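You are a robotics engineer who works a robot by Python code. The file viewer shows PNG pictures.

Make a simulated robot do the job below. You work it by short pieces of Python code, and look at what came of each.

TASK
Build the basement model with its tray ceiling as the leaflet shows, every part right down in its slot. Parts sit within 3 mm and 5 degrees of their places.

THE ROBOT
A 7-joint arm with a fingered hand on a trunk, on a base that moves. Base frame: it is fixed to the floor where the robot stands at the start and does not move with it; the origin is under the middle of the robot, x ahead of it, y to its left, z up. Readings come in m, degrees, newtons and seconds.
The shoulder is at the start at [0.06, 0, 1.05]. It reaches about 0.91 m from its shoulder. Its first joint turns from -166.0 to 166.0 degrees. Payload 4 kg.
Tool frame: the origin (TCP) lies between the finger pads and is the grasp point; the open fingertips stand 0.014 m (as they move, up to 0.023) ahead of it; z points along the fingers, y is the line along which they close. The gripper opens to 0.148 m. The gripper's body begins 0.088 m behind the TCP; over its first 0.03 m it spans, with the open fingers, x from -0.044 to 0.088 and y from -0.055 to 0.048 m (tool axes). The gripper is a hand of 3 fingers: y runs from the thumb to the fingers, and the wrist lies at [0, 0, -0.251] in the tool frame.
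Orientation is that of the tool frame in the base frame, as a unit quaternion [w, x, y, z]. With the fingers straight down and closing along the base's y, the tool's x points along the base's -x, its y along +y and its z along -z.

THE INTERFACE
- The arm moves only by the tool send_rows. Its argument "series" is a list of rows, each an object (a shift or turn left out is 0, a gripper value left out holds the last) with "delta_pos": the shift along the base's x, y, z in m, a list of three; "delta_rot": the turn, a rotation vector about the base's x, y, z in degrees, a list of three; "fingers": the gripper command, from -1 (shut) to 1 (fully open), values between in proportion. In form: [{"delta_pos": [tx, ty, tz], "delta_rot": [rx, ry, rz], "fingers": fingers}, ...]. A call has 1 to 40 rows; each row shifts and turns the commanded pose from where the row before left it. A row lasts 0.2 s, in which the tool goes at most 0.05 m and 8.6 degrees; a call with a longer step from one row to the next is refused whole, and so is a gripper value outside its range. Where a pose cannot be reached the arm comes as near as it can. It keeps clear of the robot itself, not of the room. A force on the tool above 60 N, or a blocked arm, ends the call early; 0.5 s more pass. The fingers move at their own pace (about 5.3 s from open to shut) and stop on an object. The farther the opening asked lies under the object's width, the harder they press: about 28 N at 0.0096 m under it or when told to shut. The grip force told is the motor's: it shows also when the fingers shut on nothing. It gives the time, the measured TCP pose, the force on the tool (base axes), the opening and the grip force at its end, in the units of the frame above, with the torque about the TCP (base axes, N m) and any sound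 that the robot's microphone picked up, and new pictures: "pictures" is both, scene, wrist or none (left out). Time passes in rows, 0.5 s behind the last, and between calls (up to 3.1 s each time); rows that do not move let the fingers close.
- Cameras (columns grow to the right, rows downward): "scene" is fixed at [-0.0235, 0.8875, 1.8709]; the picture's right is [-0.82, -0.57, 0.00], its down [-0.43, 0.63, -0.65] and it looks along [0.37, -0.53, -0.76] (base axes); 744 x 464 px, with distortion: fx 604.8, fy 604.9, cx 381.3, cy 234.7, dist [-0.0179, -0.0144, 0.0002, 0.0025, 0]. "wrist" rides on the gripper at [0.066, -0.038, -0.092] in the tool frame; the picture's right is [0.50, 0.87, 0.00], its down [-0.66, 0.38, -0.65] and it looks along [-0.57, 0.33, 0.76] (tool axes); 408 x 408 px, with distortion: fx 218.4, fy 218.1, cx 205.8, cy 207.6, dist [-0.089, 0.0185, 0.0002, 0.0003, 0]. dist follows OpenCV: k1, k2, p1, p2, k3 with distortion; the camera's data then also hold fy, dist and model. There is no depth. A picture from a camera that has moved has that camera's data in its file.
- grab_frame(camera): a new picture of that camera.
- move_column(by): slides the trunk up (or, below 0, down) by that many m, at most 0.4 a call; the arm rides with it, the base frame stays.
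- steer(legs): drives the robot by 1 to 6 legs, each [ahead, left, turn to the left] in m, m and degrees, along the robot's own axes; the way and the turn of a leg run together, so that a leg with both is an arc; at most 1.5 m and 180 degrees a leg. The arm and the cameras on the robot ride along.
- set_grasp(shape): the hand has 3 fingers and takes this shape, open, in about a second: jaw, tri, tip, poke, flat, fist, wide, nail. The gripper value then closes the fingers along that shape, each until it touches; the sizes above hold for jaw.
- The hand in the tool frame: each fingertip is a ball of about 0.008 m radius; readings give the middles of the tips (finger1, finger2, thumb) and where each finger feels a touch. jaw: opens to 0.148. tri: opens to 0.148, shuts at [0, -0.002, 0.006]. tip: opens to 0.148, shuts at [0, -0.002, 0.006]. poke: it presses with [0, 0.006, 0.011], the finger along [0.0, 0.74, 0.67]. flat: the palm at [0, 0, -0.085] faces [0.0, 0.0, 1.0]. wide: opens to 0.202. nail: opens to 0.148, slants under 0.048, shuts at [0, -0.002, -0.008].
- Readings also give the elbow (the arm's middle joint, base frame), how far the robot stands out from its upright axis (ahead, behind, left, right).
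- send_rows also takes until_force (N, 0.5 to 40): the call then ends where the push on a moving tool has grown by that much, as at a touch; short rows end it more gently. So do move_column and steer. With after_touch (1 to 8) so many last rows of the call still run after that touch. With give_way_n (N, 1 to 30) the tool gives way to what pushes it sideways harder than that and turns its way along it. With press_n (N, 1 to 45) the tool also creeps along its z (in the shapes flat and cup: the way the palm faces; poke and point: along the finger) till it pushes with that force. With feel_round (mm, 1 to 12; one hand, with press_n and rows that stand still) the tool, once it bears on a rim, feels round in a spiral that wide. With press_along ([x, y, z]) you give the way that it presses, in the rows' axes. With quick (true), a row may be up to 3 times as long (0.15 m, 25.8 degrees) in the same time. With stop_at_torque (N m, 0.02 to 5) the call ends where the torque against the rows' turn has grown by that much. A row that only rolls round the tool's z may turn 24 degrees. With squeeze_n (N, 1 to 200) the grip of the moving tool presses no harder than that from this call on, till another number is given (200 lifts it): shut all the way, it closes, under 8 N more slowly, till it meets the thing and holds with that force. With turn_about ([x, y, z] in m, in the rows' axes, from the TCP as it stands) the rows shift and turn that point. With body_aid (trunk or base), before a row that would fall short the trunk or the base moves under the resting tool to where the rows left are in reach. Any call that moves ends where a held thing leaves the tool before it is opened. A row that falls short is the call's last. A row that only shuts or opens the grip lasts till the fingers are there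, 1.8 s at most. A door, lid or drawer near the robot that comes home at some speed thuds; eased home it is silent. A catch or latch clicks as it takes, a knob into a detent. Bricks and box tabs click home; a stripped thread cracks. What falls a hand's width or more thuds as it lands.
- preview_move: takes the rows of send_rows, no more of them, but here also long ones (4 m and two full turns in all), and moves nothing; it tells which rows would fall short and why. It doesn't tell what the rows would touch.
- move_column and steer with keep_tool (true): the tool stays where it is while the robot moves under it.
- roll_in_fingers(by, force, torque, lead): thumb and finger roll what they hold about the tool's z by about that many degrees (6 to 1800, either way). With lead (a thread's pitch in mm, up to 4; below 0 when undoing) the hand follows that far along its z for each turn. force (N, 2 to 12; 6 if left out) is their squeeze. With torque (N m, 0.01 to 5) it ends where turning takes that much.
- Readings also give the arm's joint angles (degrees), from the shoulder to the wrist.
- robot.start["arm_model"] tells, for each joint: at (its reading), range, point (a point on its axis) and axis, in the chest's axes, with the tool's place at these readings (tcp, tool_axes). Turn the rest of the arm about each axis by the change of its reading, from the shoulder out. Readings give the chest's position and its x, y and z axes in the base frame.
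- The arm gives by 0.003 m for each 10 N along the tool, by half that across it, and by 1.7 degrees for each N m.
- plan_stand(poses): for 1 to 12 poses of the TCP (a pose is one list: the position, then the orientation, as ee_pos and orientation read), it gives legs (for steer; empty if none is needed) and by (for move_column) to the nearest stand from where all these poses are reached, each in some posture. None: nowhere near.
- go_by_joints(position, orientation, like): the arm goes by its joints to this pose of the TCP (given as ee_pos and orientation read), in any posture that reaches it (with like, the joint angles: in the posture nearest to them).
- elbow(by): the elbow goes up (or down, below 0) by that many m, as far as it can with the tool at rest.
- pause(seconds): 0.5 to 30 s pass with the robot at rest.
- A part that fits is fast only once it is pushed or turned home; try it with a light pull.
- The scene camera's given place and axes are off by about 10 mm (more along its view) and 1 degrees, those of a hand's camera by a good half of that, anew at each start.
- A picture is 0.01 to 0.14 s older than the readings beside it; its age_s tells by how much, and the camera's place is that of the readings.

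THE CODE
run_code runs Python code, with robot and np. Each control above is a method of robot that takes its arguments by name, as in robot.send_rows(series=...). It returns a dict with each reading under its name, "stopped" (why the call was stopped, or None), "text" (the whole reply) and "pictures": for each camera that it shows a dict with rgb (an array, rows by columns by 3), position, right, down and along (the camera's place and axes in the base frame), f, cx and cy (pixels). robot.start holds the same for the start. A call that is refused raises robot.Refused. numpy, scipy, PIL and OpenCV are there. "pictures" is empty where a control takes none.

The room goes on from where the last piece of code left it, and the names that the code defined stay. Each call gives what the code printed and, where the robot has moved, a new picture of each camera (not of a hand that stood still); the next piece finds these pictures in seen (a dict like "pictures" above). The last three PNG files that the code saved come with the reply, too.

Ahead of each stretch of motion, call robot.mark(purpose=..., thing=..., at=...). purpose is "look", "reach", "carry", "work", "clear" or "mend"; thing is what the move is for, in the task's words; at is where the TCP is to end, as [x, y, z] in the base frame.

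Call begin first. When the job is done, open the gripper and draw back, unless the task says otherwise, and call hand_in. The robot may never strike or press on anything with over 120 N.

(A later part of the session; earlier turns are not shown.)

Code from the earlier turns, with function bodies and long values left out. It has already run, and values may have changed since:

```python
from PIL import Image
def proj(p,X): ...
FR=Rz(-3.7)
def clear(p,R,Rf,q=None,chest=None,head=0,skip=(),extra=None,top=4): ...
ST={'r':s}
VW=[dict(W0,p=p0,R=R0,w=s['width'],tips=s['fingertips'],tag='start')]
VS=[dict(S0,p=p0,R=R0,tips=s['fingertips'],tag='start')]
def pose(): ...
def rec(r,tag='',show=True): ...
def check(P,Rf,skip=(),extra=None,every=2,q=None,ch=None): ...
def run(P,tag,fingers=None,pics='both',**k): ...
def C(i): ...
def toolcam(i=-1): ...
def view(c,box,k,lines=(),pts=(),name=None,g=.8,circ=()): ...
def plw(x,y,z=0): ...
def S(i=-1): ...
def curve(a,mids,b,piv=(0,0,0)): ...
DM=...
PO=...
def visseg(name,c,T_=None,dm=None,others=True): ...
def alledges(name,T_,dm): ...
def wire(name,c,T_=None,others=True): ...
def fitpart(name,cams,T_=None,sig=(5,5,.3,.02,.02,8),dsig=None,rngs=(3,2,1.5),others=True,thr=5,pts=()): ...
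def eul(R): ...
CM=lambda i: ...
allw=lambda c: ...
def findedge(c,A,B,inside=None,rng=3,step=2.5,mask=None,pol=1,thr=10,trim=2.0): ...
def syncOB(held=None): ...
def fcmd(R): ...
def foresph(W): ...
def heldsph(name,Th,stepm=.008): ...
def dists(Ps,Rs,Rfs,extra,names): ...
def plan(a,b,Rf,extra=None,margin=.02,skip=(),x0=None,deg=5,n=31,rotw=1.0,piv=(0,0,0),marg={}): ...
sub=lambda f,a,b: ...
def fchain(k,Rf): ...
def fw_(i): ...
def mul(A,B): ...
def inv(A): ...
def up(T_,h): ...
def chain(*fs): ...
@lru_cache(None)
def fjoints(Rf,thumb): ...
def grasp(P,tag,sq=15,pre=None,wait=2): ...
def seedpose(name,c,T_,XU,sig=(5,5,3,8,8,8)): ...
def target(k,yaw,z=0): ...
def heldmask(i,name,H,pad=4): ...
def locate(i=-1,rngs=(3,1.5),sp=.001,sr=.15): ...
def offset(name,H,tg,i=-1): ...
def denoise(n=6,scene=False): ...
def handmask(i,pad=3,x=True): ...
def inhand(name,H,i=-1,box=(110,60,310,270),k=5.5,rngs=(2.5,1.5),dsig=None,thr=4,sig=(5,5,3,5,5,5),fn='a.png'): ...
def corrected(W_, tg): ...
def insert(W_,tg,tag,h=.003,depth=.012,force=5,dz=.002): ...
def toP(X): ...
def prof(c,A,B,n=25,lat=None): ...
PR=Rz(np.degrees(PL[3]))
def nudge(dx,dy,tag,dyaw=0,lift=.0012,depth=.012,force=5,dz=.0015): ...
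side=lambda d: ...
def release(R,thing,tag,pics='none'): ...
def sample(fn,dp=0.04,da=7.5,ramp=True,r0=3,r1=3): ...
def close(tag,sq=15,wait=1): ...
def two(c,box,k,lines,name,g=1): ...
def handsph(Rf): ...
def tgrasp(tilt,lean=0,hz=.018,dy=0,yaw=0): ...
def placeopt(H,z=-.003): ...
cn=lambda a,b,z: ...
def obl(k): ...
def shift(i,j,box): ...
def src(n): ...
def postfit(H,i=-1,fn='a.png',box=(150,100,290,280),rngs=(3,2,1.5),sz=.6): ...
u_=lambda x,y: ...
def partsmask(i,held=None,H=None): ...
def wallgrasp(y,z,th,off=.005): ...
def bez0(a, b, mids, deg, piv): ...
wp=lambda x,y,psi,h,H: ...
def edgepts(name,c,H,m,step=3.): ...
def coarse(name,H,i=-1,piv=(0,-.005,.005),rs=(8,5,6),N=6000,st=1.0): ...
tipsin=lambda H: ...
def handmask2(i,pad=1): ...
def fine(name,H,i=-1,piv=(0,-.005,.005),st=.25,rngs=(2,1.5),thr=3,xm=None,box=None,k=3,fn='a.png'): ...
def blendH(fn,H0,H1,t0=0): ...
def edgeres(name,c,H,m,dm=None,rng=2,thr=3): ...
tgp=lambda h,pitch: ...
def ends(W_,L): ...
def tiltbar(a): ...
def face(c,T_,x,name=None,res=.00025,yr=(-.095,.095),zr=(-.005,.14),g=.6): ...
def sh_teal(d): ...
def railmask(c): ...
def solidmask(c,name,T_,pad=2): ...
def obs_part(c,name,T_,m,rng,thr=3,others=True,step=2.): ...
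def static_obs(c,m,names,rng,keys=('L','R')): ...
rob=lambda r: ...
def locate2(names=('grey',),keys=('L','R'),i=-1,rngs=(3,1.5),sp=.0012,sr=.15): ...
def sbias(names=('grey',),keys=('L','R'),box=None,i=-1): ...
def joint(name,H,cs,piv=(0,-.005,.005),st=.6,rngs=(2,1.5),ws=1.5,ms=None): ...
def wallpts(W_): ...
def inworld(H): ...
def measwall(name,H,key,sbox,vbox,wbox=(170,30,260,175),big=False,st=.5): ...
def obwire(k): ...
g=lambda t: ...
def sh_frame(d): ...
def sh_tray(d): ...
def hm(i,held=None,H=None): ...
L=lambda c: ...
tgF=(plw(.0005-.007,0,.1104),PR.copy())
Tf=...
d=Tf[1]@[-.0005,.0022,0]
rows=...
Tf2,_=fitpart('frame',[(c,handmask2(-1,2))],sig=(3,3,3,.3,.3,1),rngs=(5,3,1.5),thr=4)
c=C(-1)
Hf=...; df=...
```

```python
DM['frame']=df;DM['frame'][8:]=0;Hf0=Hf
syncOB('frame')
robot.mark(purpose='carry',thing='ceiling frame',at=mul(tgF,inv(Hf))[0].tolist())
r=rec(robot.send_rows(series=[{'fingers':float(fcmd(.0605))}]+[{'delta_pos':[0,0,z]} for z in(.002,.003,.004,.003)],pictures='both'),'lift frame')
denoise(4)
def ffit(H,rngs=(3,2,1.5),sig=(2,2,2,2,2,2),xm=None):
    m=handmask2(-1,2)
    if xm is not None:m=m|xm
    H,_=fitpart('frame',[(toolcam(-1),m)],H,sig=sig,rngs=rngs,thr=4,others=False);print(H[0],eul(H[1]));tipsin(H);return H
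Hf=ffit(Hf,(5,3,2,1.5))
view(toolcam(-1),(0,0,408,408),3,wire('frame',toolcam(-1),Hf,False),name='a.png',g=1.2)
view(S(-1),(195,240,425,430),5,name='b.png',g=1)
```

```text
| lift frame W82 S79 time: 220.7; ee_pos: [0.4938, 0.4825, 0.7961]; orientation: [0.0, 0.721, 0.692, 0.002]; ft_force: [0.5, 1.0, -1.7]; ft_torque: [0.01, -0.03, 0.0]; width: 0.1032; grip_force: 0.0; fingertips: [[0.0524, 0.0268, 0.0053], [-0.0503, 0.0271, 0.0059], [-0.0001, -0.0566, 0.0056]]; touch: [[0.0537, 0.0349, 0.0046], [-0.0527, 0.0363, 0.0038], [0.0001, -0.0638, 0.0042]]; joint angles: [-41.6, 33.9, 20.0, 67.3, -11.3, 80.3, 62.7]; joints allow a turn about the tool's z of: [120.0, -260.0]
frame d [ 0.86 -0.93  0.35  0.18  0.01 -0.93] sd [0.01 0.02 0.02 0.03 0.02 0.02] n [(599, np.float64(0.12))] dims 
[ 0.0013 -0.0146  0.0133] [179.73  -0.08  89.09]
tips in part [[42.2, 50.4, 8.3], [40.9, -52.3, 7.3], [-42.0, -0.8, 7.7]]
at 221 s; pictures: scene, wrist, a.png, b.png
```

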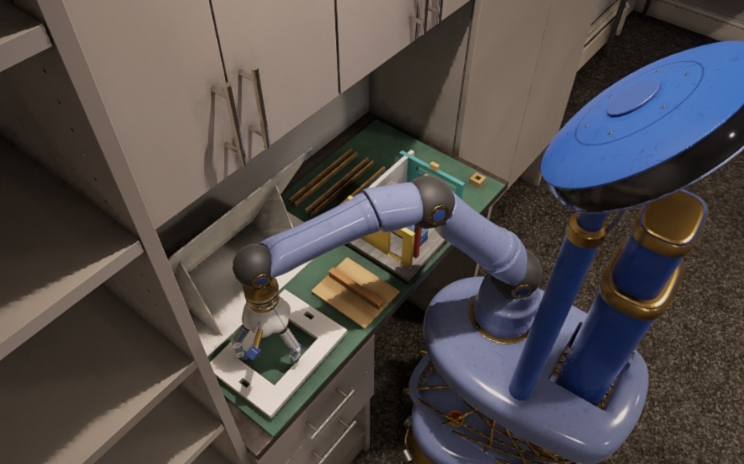

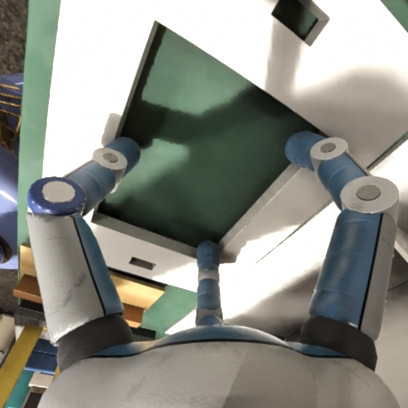

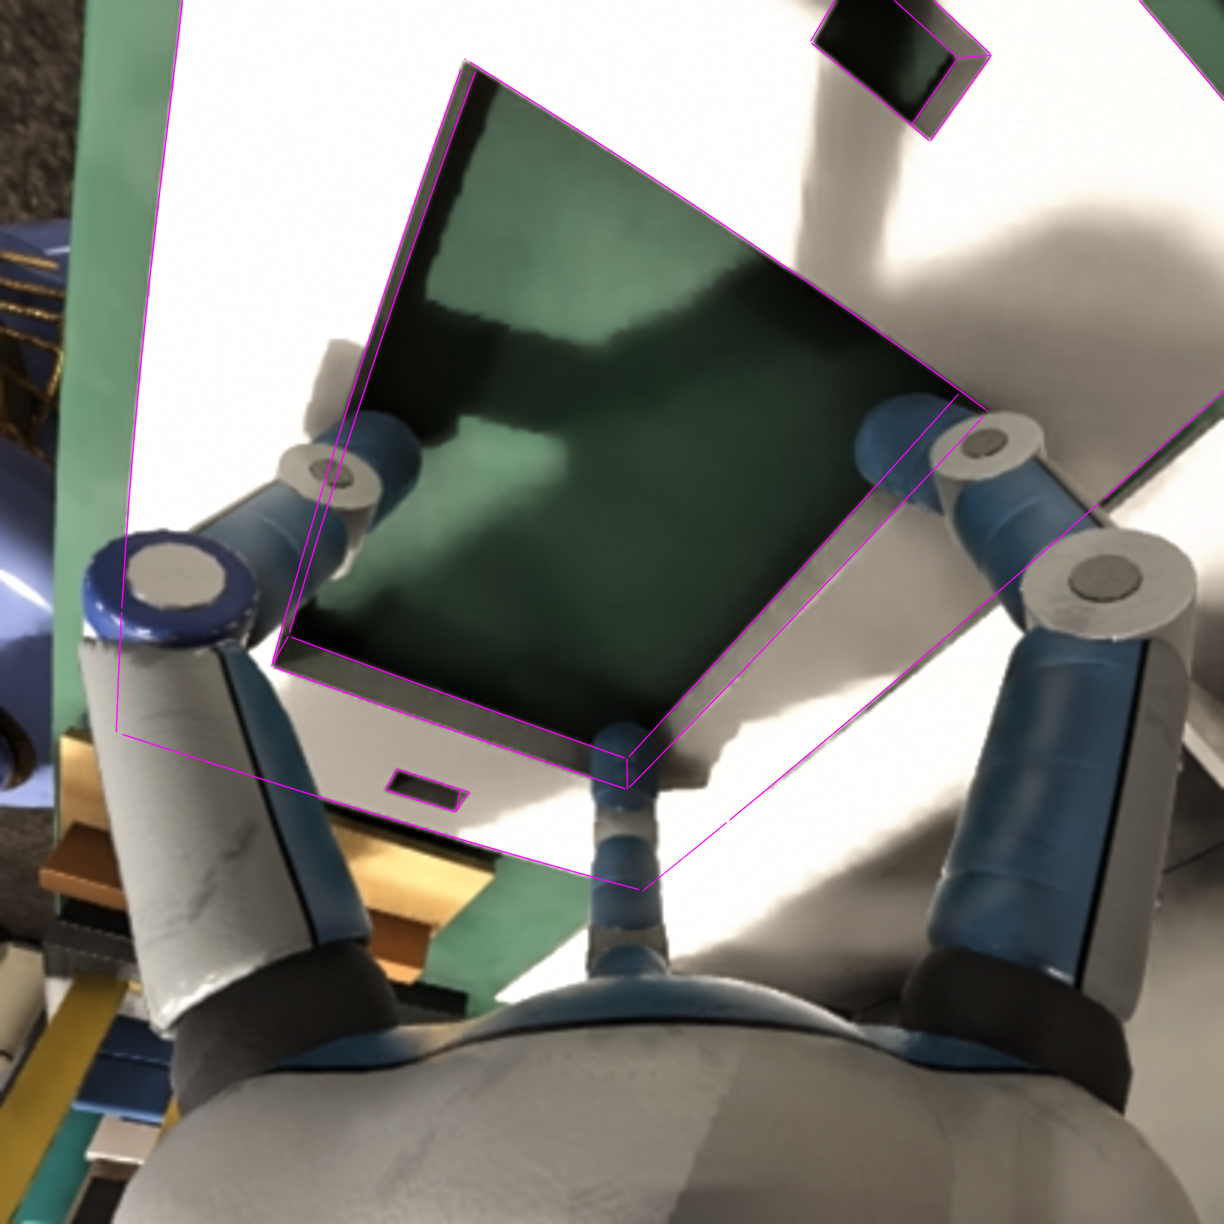

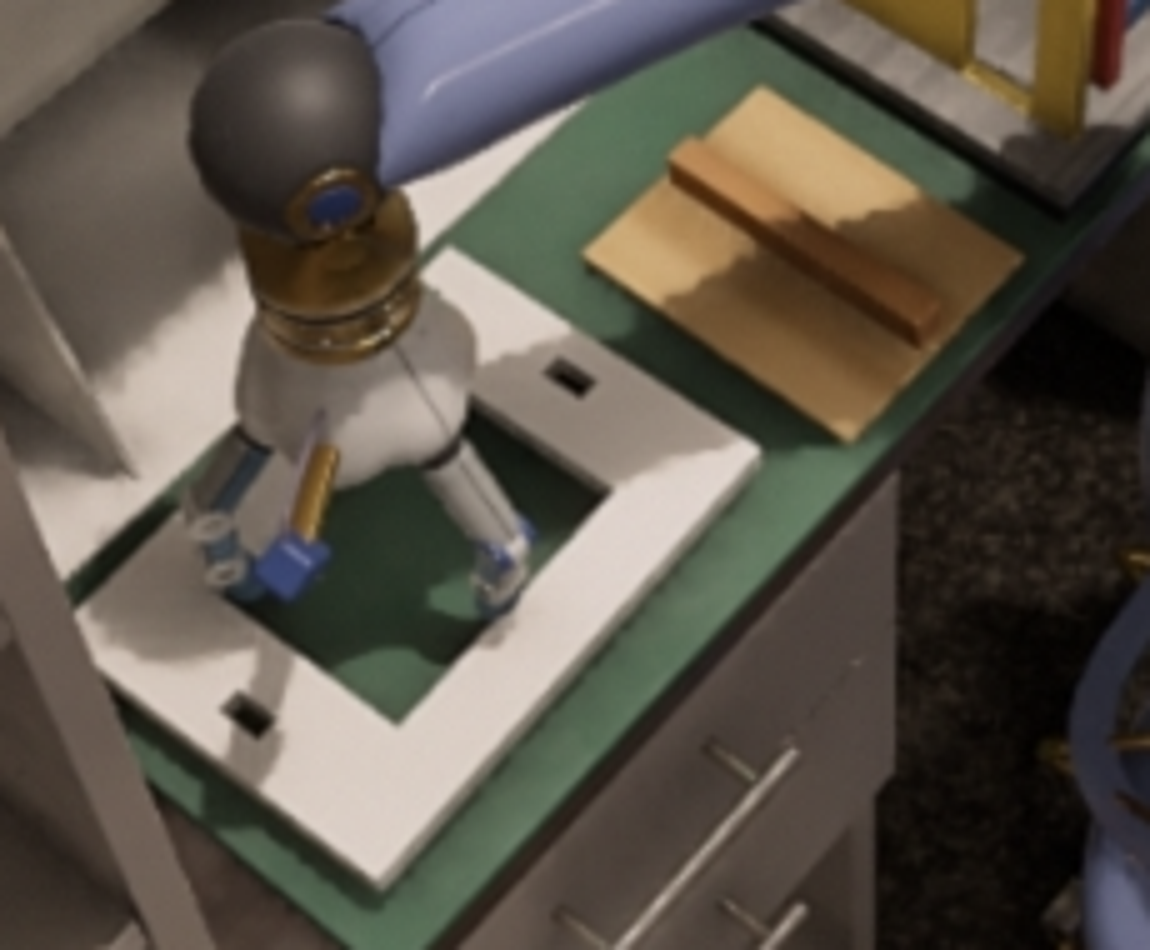

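```python
ex=heldsph('frame',Hf,.02)
b=mul((tgF[0]+PR@[-.006,.06,.014+.014],tgF[1]),inv(Hf))
a=pose()
fn=curve(a,[a[0]+FR@[-.008,-.01,.09],b[0]+FR@[-.02,.17,.008]],b)
P=sample(fn,dp=.025);check(P,.058,extra=ex,every=1)
r=run(sample(sub(fn,0,.12),dp=.012,r1=2),'carry frame 0')
denoise(3);Hf=ffit(Hf)
```

```text
0 [0.493 0.481 0.804] [-42.  34.  20.  67. -11.  81.  63.] 0.0 [(0.0152, 'tip', 'desk'), (0.0156, 'held', 'desk'), (0.0302, 'held', 'leafsup')]
1 [0.491 0.476 0.82 ] [-41.  32.  20.  66. -11.  83.  62.] 0.0 [(0.0307, 'tip', 'desk'), (0.0312, 'held', 'desk'), (0.0322, 'held', 'leafsup')]
2 [0.487 0.463 0.841] [-40.  30.  20.  67. -10.  85.  62.] 0.0 [(0.0352, 'held', 'leafsup'), (0.0457, 'held', 'tray#0'), (0.0516, 'tip', 'desk')]
3 [0.483 0.446 0.858] [-39.  27.  21.  68.  -9.  86.  61.] 0.0 [(0.0382, 'held', 'leafsup'), (0.0618, 'held', 'tray#0'), (0.0641, 'held', 'tray#1')]
4 [0.48  0.427 0.874] [-37.  23.  20.  71.  -8.  87.  59.] 0.0 [(0.041, 'held', 'leafsup'), (0.0608, 'wrist', 'cab'), (0.0611, 'fore', 'cab')]
5 [0.476 0.407 0.887] [-35.  20.  20.  73.  -7.  88.  58.] 0.0 [(0.0435, 'held', 'leafsup'), (0.0517, 'wrist', 'cab'), (0.0519, 'fore', 'cab')]
6 [0.473 0.385 0.899] [-33.  16.  20.  76.  -5.  88.  56.] 0.0 [(0.0446, 'wrist', 'cab'), (0.0448, 'fore', 'cab'), (0.045, 'wrist', 'h2')]
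7 [0.47  0.362 0.909] [-31.  13.  19.  79.  -4.  89.  53.] 0.0 [(0.0393, 'wrist', 'cab'), (0.0395, 'fore', 'cab'), (0.0406, 'wrist', 'h2')]
8 [0.467 0.339 0.917] [-29.   9.  18.  81.  -3.  90.  50.] 0.0 [(0.0355, 'wrist', 'cab'), (0.0356, 'fore', 'cab'), (0.0448, 'wrist', 'h2')]
9 [0.464 0.316 0.925] [-27.   6.  17.  84.  -2.  90.  47.] 0.0 [(0.0292, 'held', 'grey#3'), (0.0327, 'wrist', 'cab'), (0.0328, 'fore', 'cab')]
10 [0.462 0.292 0.931] [-25.   3.  16.  86.  -1.  91.  44.] 0.0 [(0.0123, 'held', 'grey#3'), (0.0179, 'held', 'yellow#3'), (0.0203, 'held', 'yellow#6')]
11 [0.46  0.268 0.937] [-23.   0.  14.  88.   0.  91.  41.] 0.0 [(0.003, 'held', 'yellow#3'), (0.0164, 'held', 'yellow#2'), (0.0164, 'held', 'yellow#5')]
12 [0.459 0.243 0.941] [-22.  -2.  12.  90.   1.  92.  37.] 0.0 [(0.0073, 'held', 'yellow#3'), (0.0208, 'held', 'yellow#1'), (0.0208, 'held', 'yellow#2')]
13 [0.458 0.219 0.944] [-20.  -5.  10.  92.   1.  92.  33.] 0.0 [(0.0107, 'held', 'yellow#3'), (0.02, 'tip', 'yellow#3'), (0.0242, 'held', 'yellow#1')]
14 [0.457 0.194 0.947] [-18.  -7.   7.  94.   1.  93.  30.] 0.0 [(0.0225, 'tip', 'yellow#3'), (0.0246, 'held', 'yellow#3'), (0.0251, 'fore', 'cab')]
15 [0.457 0.169 0.948] [-17.  -8.   5.  95.   1.  93.  26.] 0.0 [(0.0234, 'fore', 'cab'), (0.0234, 'wrist', 'cab'), (0.0281, 'held', 'yellow#1')]
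16 [0.458 0.145 0.949] [-15. -10.   2.  96.   1.  93.  22.] 0.0 [(0.0213, 'fore', 'cab'), (0.0213, 'wrist', 'cab'), (0.0283, 'tip', 'yellow#5')]
17 [0.458 0.128 0.948] [-14. -10.   0.  97.   0.  93.  19.] 0.0 [(0.0197, 'fore', 'cab'), (0.0197, 'wrist', 'cab'), (0.0282, 'held', 'yellow#1')]
18 [0.459 0.12  0.948] [-14. -11.  -0.  97.   0.  93.  18.] 0.0 [(0.0188, 'wrist', 'cab'), (0.0189, 'fore', 'cab'), (0.028, 'held', 'yellow#0')]
| carry frame 0 W83 S80 time: 222.2; ee_pos: [0.4891, 0.4732, 0.8287]; orientation: [0.001, 0.721, 0.693, 0.002]; ft_force: [-0.1, 0.4, -1.0]; ft_torque: [-0.01, -0.02, -0.04]; width: 0.1037; grip_force: 0.1; fingertips: [[0.051, 0.0281, 0.0061], [-0.0514, 0.0285, 0.006], [-0.0007, -0.055, 0.0052]]; touch: [[0.053, 0.0362, 0.004], [-0.0544, 0.037, 0.0034], [-0.0003, -0.0633, 0.0028]]; joint angles: [-41.2, 31.4, 20.2, 65.8, -10.5, 84.2, 62.1]; joints allow a turn about the tool's z of: [120.0, -260.0]
frame d [-0.53  1.02 -0.25 -0.21 -0.26  0.54] sd [0.01 0.02 0.02 0.04 0.02 0.02] n [(574, np.float64(0.15))] dims 
[ 0.0008 -0.0136  0.0131] [179.47   0.13  89.63]
tips in part [[42.0, 49.9, 7.4], [41.8, -52.5, 6.5], [-41.4, -1.3, 8.0]]
at 222 s; pictures: scene, wrist
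```

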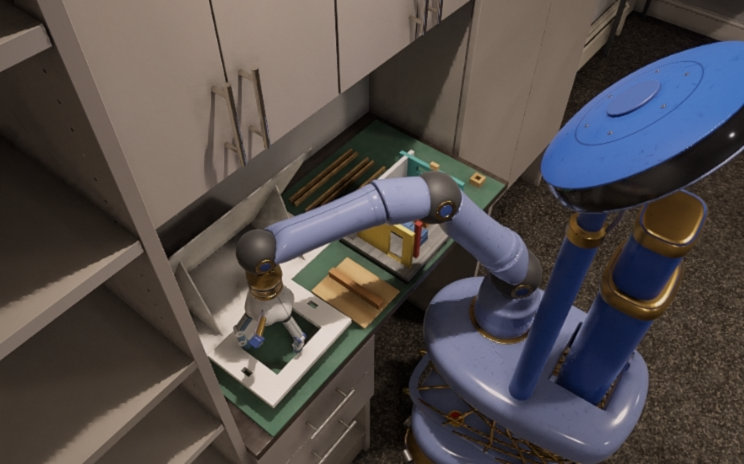

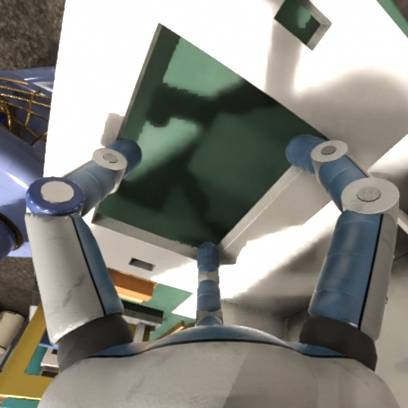

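```python
ex=heldsph('frame',Hf,.012)
b=mul((tgF[0]+PR@[-.006,.06,.014+.014],tgF[1]),inv(Hf));a=pose()
fn=curve(a,[a[0]+FR@[-.015,-.035,.115],b[0]+FR@[-.025,.22,.025]],b)
P=sample(fn,dp=.025,r1=4);check(P,.058,extra=ex,every=1)
mc=min(clear(*p,.058,extra=ex)[0][0] for p in sample(fn,dp=.008));print(mc)
if mc>.012:
    r=run(P,'carry frame 1')
    denoise(5,True);Hf=ffit(Hf)
    PO['frame']=inworld(Hf);c=C(-1)
    view(c,(0,0,408,408),3,sum([wire(k,c) for k in('frame','grey','yellow','teal','bar','sofa','post','table','fire','plate')],[]),name='a.png',g=.7)
    view(S(-1),(300,120,500,300),6,name='b.png',g=1)
```

```text
0 [0.488 0.471 0.837] [-41.  31.  20.  65. -10.  85.  62.] 0.0 [(0.0344, 'held', 'leafsup'), (0.045, 'held', 'tray#0'), (0.0472, 'held', 'desk')]
1 [0.485 0.465 0.852] [-41.  30.  20.  64. -10.  87.  62.] 0.0 [(0.0368, 'held', 'leafsup'), (0.0557, 'held', 'left'), (0.0575, 'held', 'tray#0')]
2 [0.481 0.454 0.874] [-40.  28.  21.  64.  -9.  90.  61.] 0.0 [(0.0404, 'held', 'leafsup'), (0.0611, 'wrist', 'cab'), (0.0613, 'fore', 'cab')]
3 [0.477 0.44  0.894] [-39.  25.  21.  64.  -9.  92.  60.] 0.0 [(0.0442, 'held', 'leafsup'), (0.0477, 'wrist', 'cab'), (0.0479, 'fore', 'cab')]
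4 [0.472 0.422 0.911] [-38.  22.  21.  65.  -8.  93.  59.] 0.0 [(0.0341, 'wrist', 'h2'), (0.0344, 'fore', 'h2'), (0.0388, 'wrist', 'cab')]
5 [0.468 0.402 0.925] [-36.  19.  20.  68.  -6.  94.  57.] 0.0 [(0.0229, 'wrist', 'h2'), (0.0232, 'fore', 'h2'), (0.0339, 'wrist', 'cab')]
6 [0.465 0.38  0.936] [-34.  15.  20.  70.  -5.  95.  55.] 0.0 [(0.0161, 'wrist', 'h2'), (0.0163, 'fore', 'h2'), (0.0319, 'wrist', 'cab')]
7 [0.462 0.356 0.944] [-31.  12.  19.  74.  -4.  95.  53.] 0.0 [(0.0205, 'wrist', 'h2'), (0.0207, 'fore', 'h2'), (0.0314, 'fore', 'cab')]
8 [0.459 0.332 0.95 ] [-29.   8.  18.  77.  -2.  95.  50.] 0.0 [(0.0313, 'fore', 'cab'), (0.0313, 'wrist', 'cab'), (0.0349, 'wrist', 'h2')]
9 [0.457 0.307 0.953] [-27.   5.  16.  80.  -1.  95.  46.] 0.0 [(0.0311, 'fore', 'cab'), (0.0311, 'wrist', 'cab'), (0.038, 'held', 'yellow#3')]
10 [0.456 0.282 0.955] [-25.   2.  15.  83.  -0.  95.  43.] 0.0 [(0.0233, 'held', 'yellow#3'), (0.0305, 'fore', 'cab'), (0.0305, 'wrist', 'cab')]
11 [0.455 0.258 0.956] [-23.  -1.  13.  86.   1.  95.  39.] 0.0 [(0.0228, 'held', 'yellow#3'), (0.0296, 'fore', 'cab'), (0.0296, 'wrist', 'cab')]
12 [0.455 0.233 0.956] [-21.  -4.  10.  89.   1.  94.  35.] 0.0 [(0.0238, 'held', 'yellow#3'), (0.0283, 'fore', 'cab'), (0.0283, 'wrist', 'cab')]
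13 [0.455 0.208 0.955] [-20.  -6.   8.  91.   1.  94.  31.] 0.0 [(0.0232, 'held', 'yellow#3'), (0.0259, 'tip', 'yellow#3'), (0.0266, 'fore', 'cab')]
14 [0.455 0.183 0.954] [-18.  -8.   6.  93.   1.  94.  27.] 0.0 [(0.0246, 'fore', 'cab'), (0.0246, 'wrist', 'cab'), (0.0309, 'tip', 'yellow#3')]
15 [0.456 0.158 0.952] [-17.  -9.   3.  95.   1.  94.  23.] 0.0 [(0.0224, 'fore', 'cab'), (0.0224, 'wrist', 'cab'), (0.0309, 'tip', 'yellow#5')]
16 [0.457 0.139 0.95 ] [-16. -10.   1.  97.   1.  93.  20.] 0.0 [(0.0207, 'fore', 'cab'), (0.0207, 'wrist', 'cab'), (0.0299, 'held', 'yellow#1')]
17 [0.457 0.127 0.949] [-15. -11.  -0.  97.   1.  93.  18.] 0.0 [(0.0195, 'fore', 'cab'), (0.0195, 'wrist', 'cab'), (0.0285, 'held', 'yellow#2')]
18 [0.458 0.12  0.948] [-14. -11.  -1.  98.   0.  93.  17.] 0.0 [(0.0189, 'fore', 'cab'), (0.0189, 'wrist', 'cab'), (0.0278, 'tip', 'yellow#3')]
0.016
| carry frame 1 W84 S81 time: 226.5; ee_pos: [0.4577, 0.1206, 0.9488]; orientation: [-0.005, 0.732, 0.681, 0.0]; ft_force: [0.7, -0.2, 0.1]; ft_torque: [0.01, -0.04, -0.03]; width: 0.1029; grip_force: 0.1; fingertips: [[0.0522, 0.0305, 0.0056], [-0.0526, 0.0297, 0.0062], [-0.0004, -0.0596, 0.006]]; joint angles: [-13.1, -10.6, 0.3, 97.1, 0.5, 93.7, 17.5]; joints allow a turn about the tool's z of: [160.0, -190.0]
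frame d [ 0.1  -1.55  0.86 -2.55 -0.34  0.46] sd [0.04 0.05 0.04 0.06 0.06 0.05] n [(271, np.float64(0.39))] dims 
[ 0.0009 -0.0151  0.014 ] [179.12   2.68  90.08]
tips in part [[45.9, 51.3, 7.0], [45.2, -53.5, 4.8], [-44.0, -1.5, 10.0]]
at 227 s; pictures: scene, wrist, a.png, b.png
```

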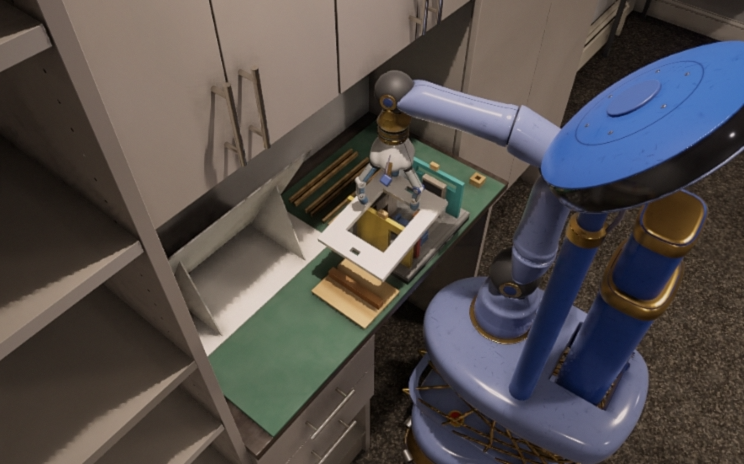

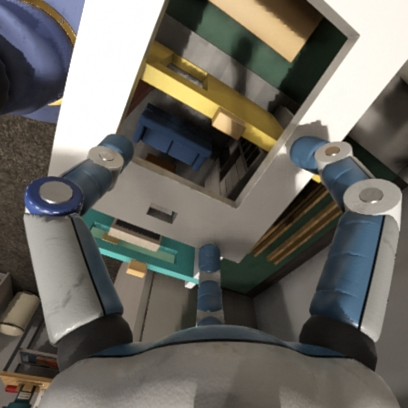

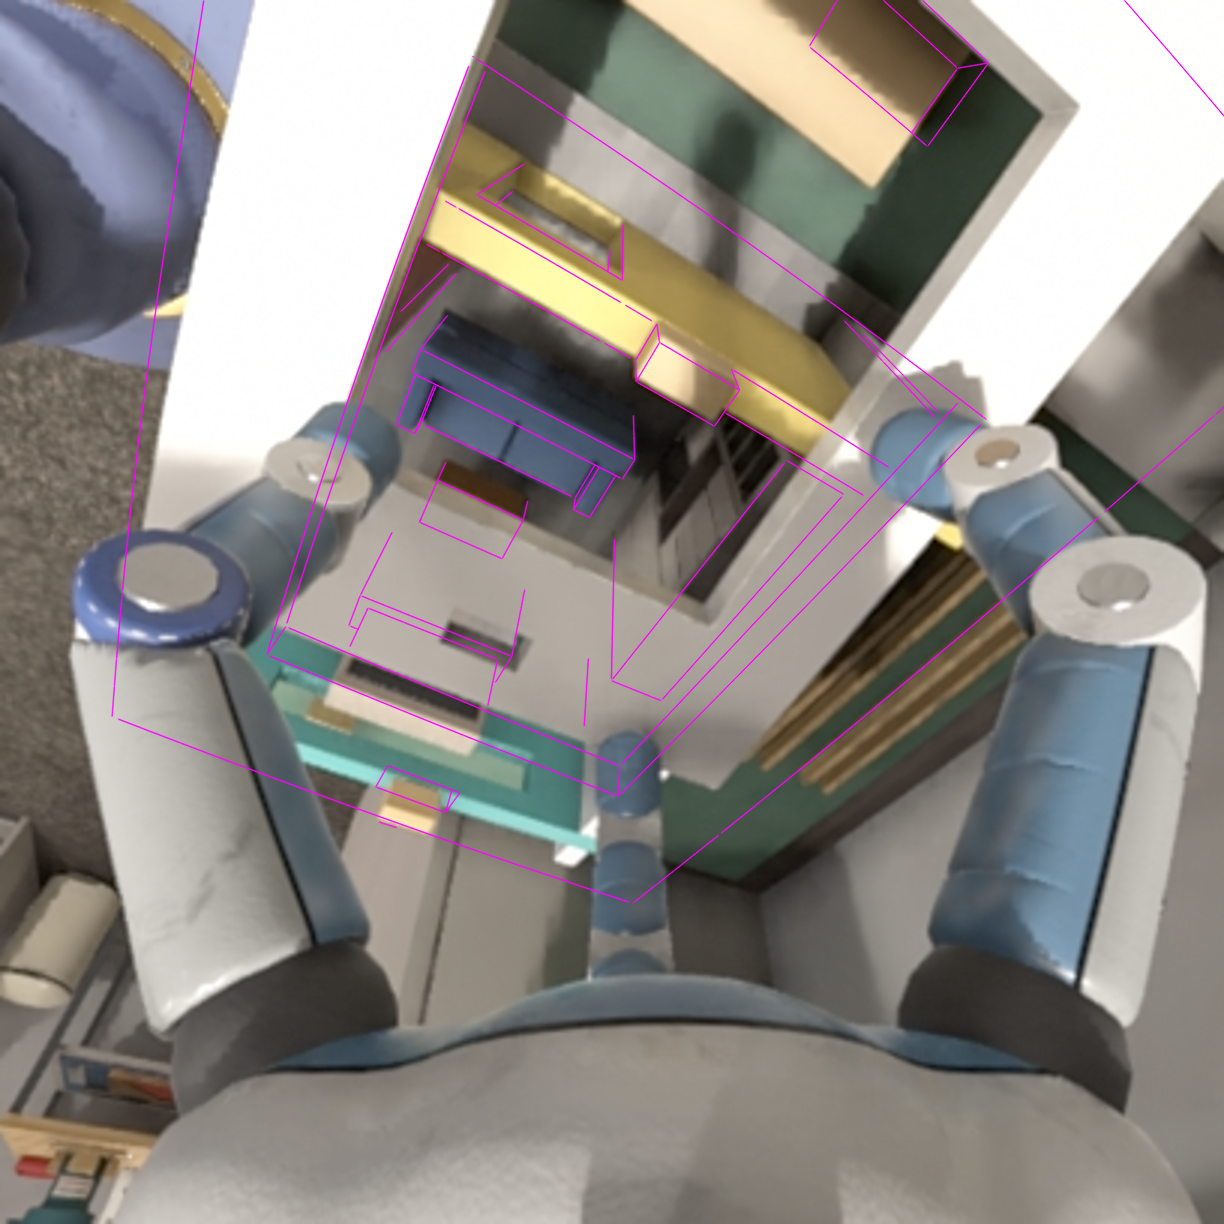

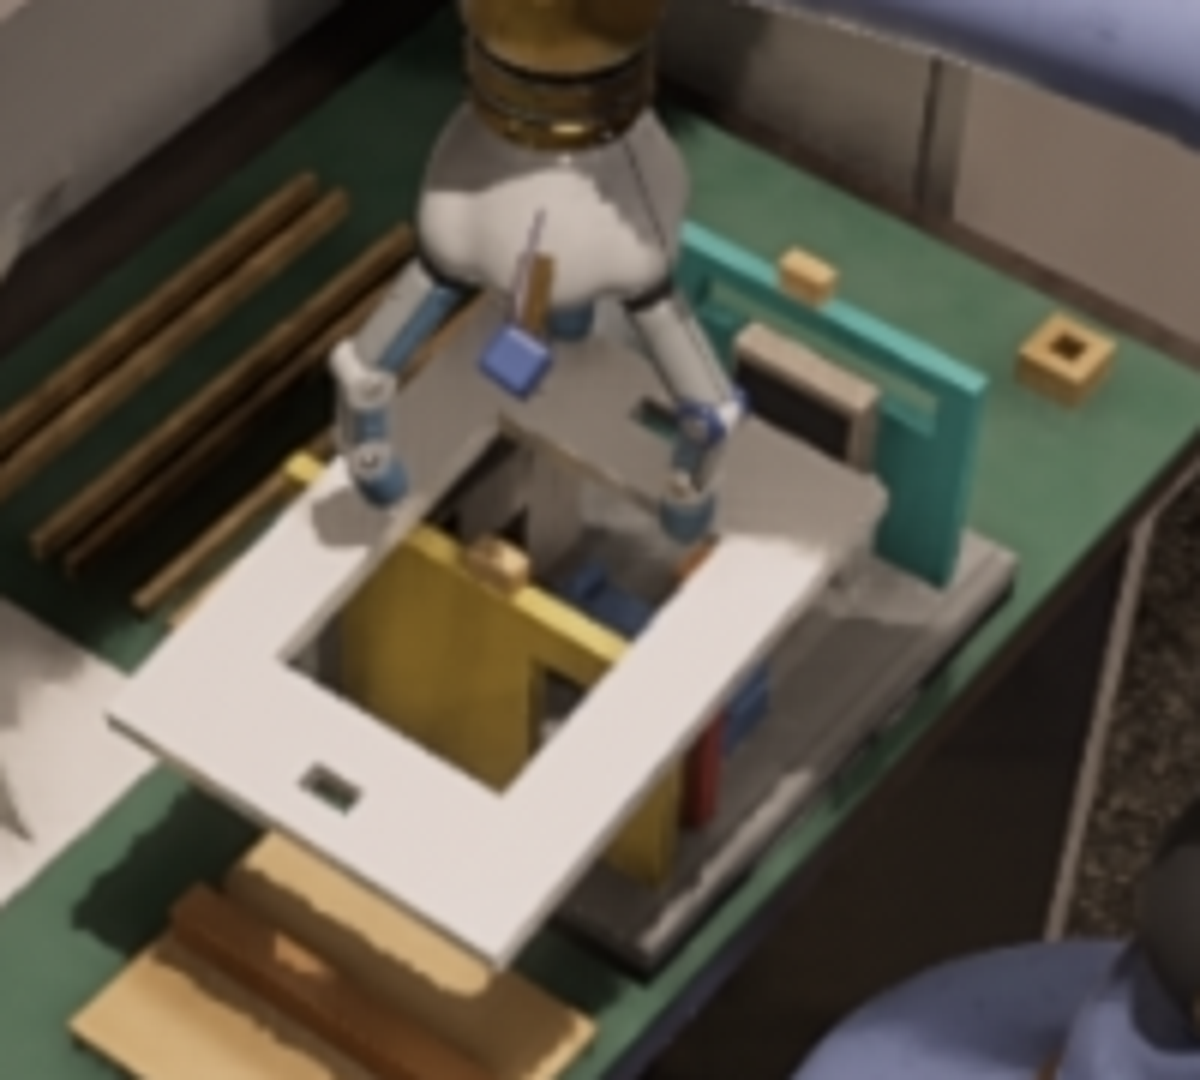

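```python
print(ST['r']['text'][-600:])
u3=lambda x,y:np.array([(x+.5)/3-.5,(y+.5)/3-.5])
X,Y,t,wx,wy=DM['frame'][:5]
T0=(plw(-.012,.088,.1104),PR.copy())
T1=seedpose('frame',c,T0,[((wx/2,wy/2,t),u3(1079,104)),((wx/2,-wy/2,t),u3(712,625)),((X/2,-Y/2,t),u3(718,789))],sig=(15,15,1,.5,.5,8))
PO['frame']=T1
locate2(('grey','teal','yellow','sofa'),keys=());c=C(-1)
PO['frame'],_=fitpart('frame',[(c,handmask2(-1,2)),(S(-1),None)],T1,sig=(3,3,2,1,1,1),rngs=(3,2,1.5),thr=4)
print(toP(PO['frame'][0])*1e3,eul(PR.T@PO['frame'][1]))
allk=('frame','grey','yellow','teal','bar','sofa','post','table','fire','plate')
two(c,(50,0,380,300),2.2,sum([wire(k,c) for k in allk],[]),'a.png',g=.6)
Image.fromarray(np.hstack([view(S(i),(395,205,440,280),10,wire('post',S(i),None,False),g=.6) for i in(75,80,-1)])).save('b.png')
two(c,(115,50,175,130),11,wire('post',c,None,False),'c.png',g=.5)
```

```text
.732, 0.681, 0.0]
ft_force: [0.7, -0.2, 0.1]
ft_torque: [0.01, -0.04, -0.03]
width: 0.1029
grip_force: 0.1
shape: jaw
fingertips: [[0.0522, 0.0305, 0.0056], [-0.0526, 0.0297, 0.0062], [-0.0004, -0.0596, 0.006]]
joint angles: [-13.1, -10.6, 0.3, 97.1, 0.5, 93.7, 17.5]
elbow: [0.1485, 0.0463, 1.144]
joints allow a turn about the tool's z of: [160.0, -190.0]
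trunk travel left (down, up): [-0.241, 0.349]
robot x, y, heading: [0.1111, 0.0487, -0.0]
stands out: [0.399, 0.335, 0.334, 0.311]
chest position: [0.1121, 0.0501, 0.8061]
chest axes: [[1.0, 0.0, 0.0], [0.0, 1.0, -0.0001], [0.0, 0.0001, 1.0]]
seed [-6.7  16.05  2.72 -2.56 -1.48  3.77] [ 0.3  0.3 -1.6  2.1  1.3 -4. ]
locate2 84 508 0.29 [ 0.56 -1.11 -0.08] [-0.12 -0.08  0.03] sd [0.06 0.03 0.11]
frame d [ 2.09  3.84 -2.74 -6.1   0.8  -3.36] sd [0.02 0.03 0.03 0.04 0.05 0.02] n [(595, np.float64(0.11)), (271, np.float64(0.47))] dims 
[-17.7645 107.5939 110.3775] [-8.63 -0.87  0.58]
at 227 s; pictures: a.png, b.png, c.png
```

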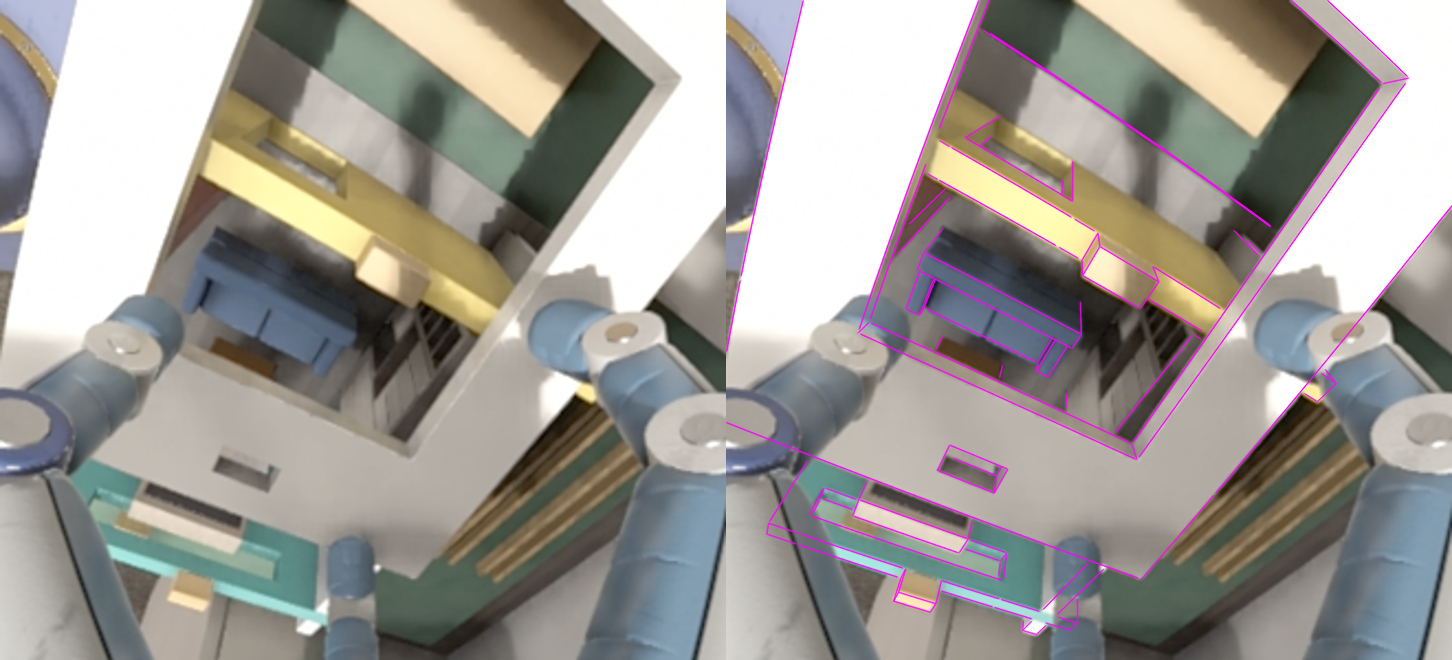

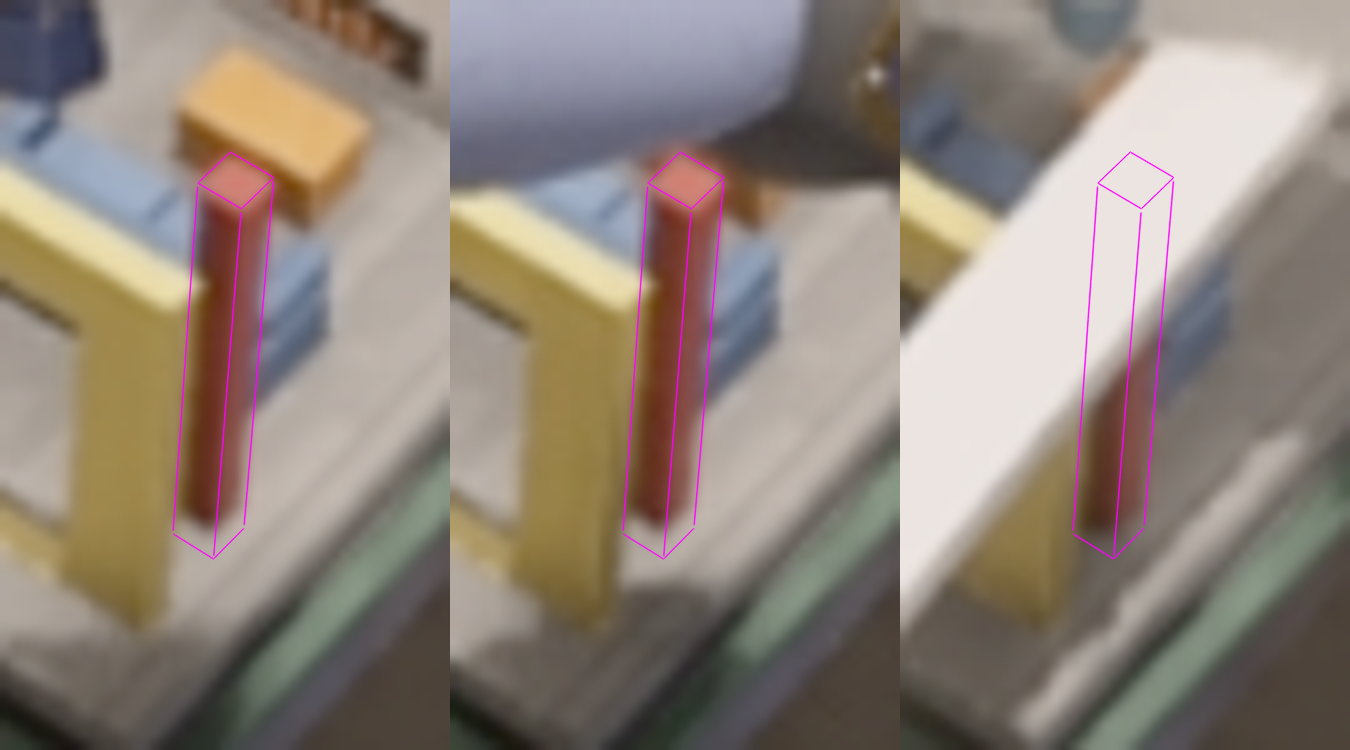

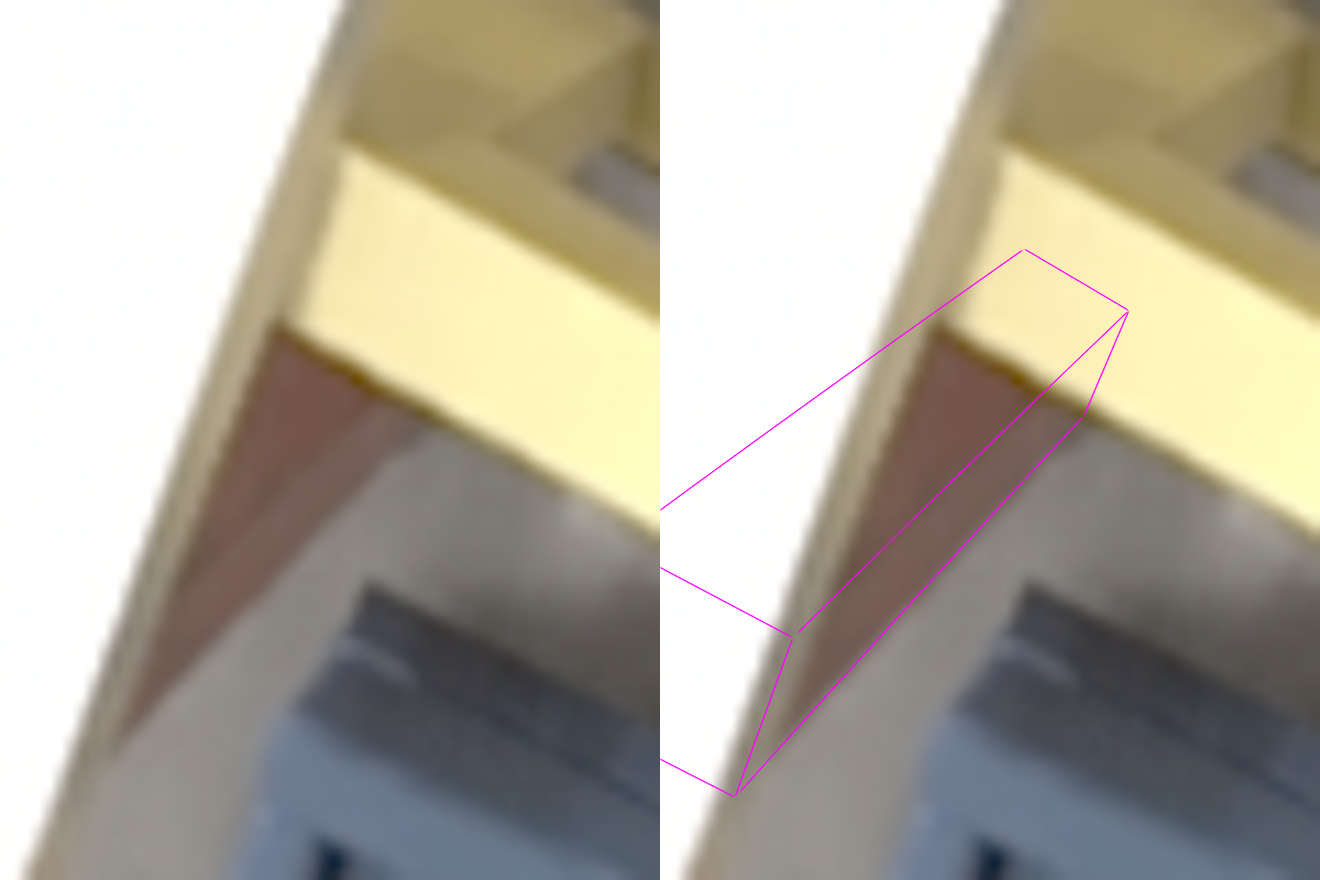

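```python
import inspect
print(PO['frame'])
print(pose())
```

```text
(array([0.4416, 0.1701, 0.9067]), array([[ 0.9987,  0.0501, -0.0077],
       [-0.0483,  0.9874,  0.1506],
       [ 0.0151, -0.1501,  0.9886]]))
(array([0.4577, 0.1206, 0.9488]), array([[ 0.0721,  0.9974, -0.0068],
       [ 0.9974, -0.0721,  0.0073],
       [ 0.0068, -0.0073, -0.9999]]))
at 227 s; pictures: none, as the robot has not moved
```

```python
print(len(VW),len(VS))
c=C(-1);Hf=mul(inv((c['pt'],c['Rt'])),PO['frame']);tipsin(Hf)
print([ (toP(c['pt']+c['Rt']@np.array(t))*1e3).round(1) for t in ST['r']['fingertips']])
print('tcp',toP(c['pt'])*1e3, toP(pose()[0])*1e3)
print(ST['r']['text'])
print({k:(toP(v[0])*1e3).round(1) for k,v in PO.items()})
print({k:(np.array(v)*1e3).round(1) for k,v in DM.items()})
two(c,(0,0,408,408),2,wire('frame',c),'a.png')
s=S(-1);u=proj(s,PO['frame'][0])[0];print(u)
box=(int(u[0]-90),int(u[1]-80),int(u[0]+110),int(u[1]+90))
two(s,box,4,wire('frame',s),'b.png')
```

```text
85 82
tips in part [[50.9, -3.6, 35.1], [47.6, -107.0, 18.3], [-40.4, -53.7, 28.7]]
[array([ 32.6, 109.8, 146.3]), array([ 30.4,   5. , 145.2]), array([-58.2,  58.4, 146.2])]
tcp [  1.4245  57.976  151.8525] [  1.1971  59.1335 152.4369]
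time: 226.5
ee_pos: [0.4577, 0.1206, 0.9488]
orientation: [-0.005, 0.732, 0.681, 0.0]
ft_force: [0.7, -0.2, 0.1]
ft_torque: [0.01, -0.04, -0.03]
width: 0.1029
grip_force: 0.1
shape: jaw
fingertips: [[0.0522, 0.0305, 0.0056], [-0.0526, 0.0297, 0.0062], [-0.0004, -0.0596, 0.006]]
joint angles: [-13.1, -10.6, 0.3, 97.1, 0.5, 93.7, 17.5]
elbow: [0.1485, 0.0463, 1.144]
joints allow a turn about the tool's z of: [160.0, -190.0]
trunk travel left (down, up): [-0.241, 0.349]
robot x, y, heading: [0.1111, 0.0487, -0.0]
stands out: [0.399, 0.335, 0.334, 0.311]
chest position: [0.1121, 0.0501, 0.8061]
chest axes: [[1.0, 0.0, 0.0], [0.0, 1.0, -0.0001], [0.0, 0.0001, 1.0]]
{'sofa': array([-26.9,  22. ,  -9. ]), 'fire': array([-21.9, -74.8,  -9. ]), 'bar': array([46.9, 33.8, -9. ]), 'post': array([-76. ,  61.5,  -9.9]), 'plate': array([0., 0., 0.]), 'table': array([-26.8, -30. ,  -9. ]), 'holder': array([ -49.5, -244.5,  -22.7]), 'frame': array([-17.8, 107.6, 110.4]), 'tray': array([-25.9, 213.9, -21.7]), 'yellow': array([ 0.8, 94.9, -8.3]), 'grey': array([67.7, -0.4, -8.5]), 'teal': array([  0.3, -94.8,  -8.2])}
{'sofa': array([36. , 82. , 29. ,  9. , 50. ,  7.3, 38.5]), 'fire': array([ 19. ,  69. ,  58. ,  14. ,  59.5, 103. ]), 'bar': array([ 21.,  99., 104.]), 'table': array([23.3, 39.3, 26. ]), 'post': array([ 11.4,  11.4, 118. ]), 'teal': array([  9.4, 173.5, 118.8, -67.1,  11.2,  58.6,   7. ,  19.7,  14.3,
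       -37.5,  72.1,  86.2, 106.4]), 'yellow': array([  9.4, 173.5, 118.8, -67.1,  11.2,  58.6,   7. ,  19.9,  13.5,
        25.8,  63.9,   8.2,  96.8]), 'grey': array([  9.4, 228.2, 118.8,  94.2,  11.2,  58.4]), 'ttop': array([23.3, 39.3, 26. ]), 'plate': array([200. , 250. ,  21.5]), 'holder': array([29.9, 29.5, 15.5]), 'frame': array([169.5, 229. ,  11. ,  99.4, 129.4,  94.6,  21.8,  11.7,   0. ,
         0. ]), 'tray': array([149.8, 119.8,   5.5,   8.7, 139.7,  15.6,  28.2, 127. ,  97. ])}
[383.3526 221.712 ]
at 227 s; pictures: a.png, b.png
```

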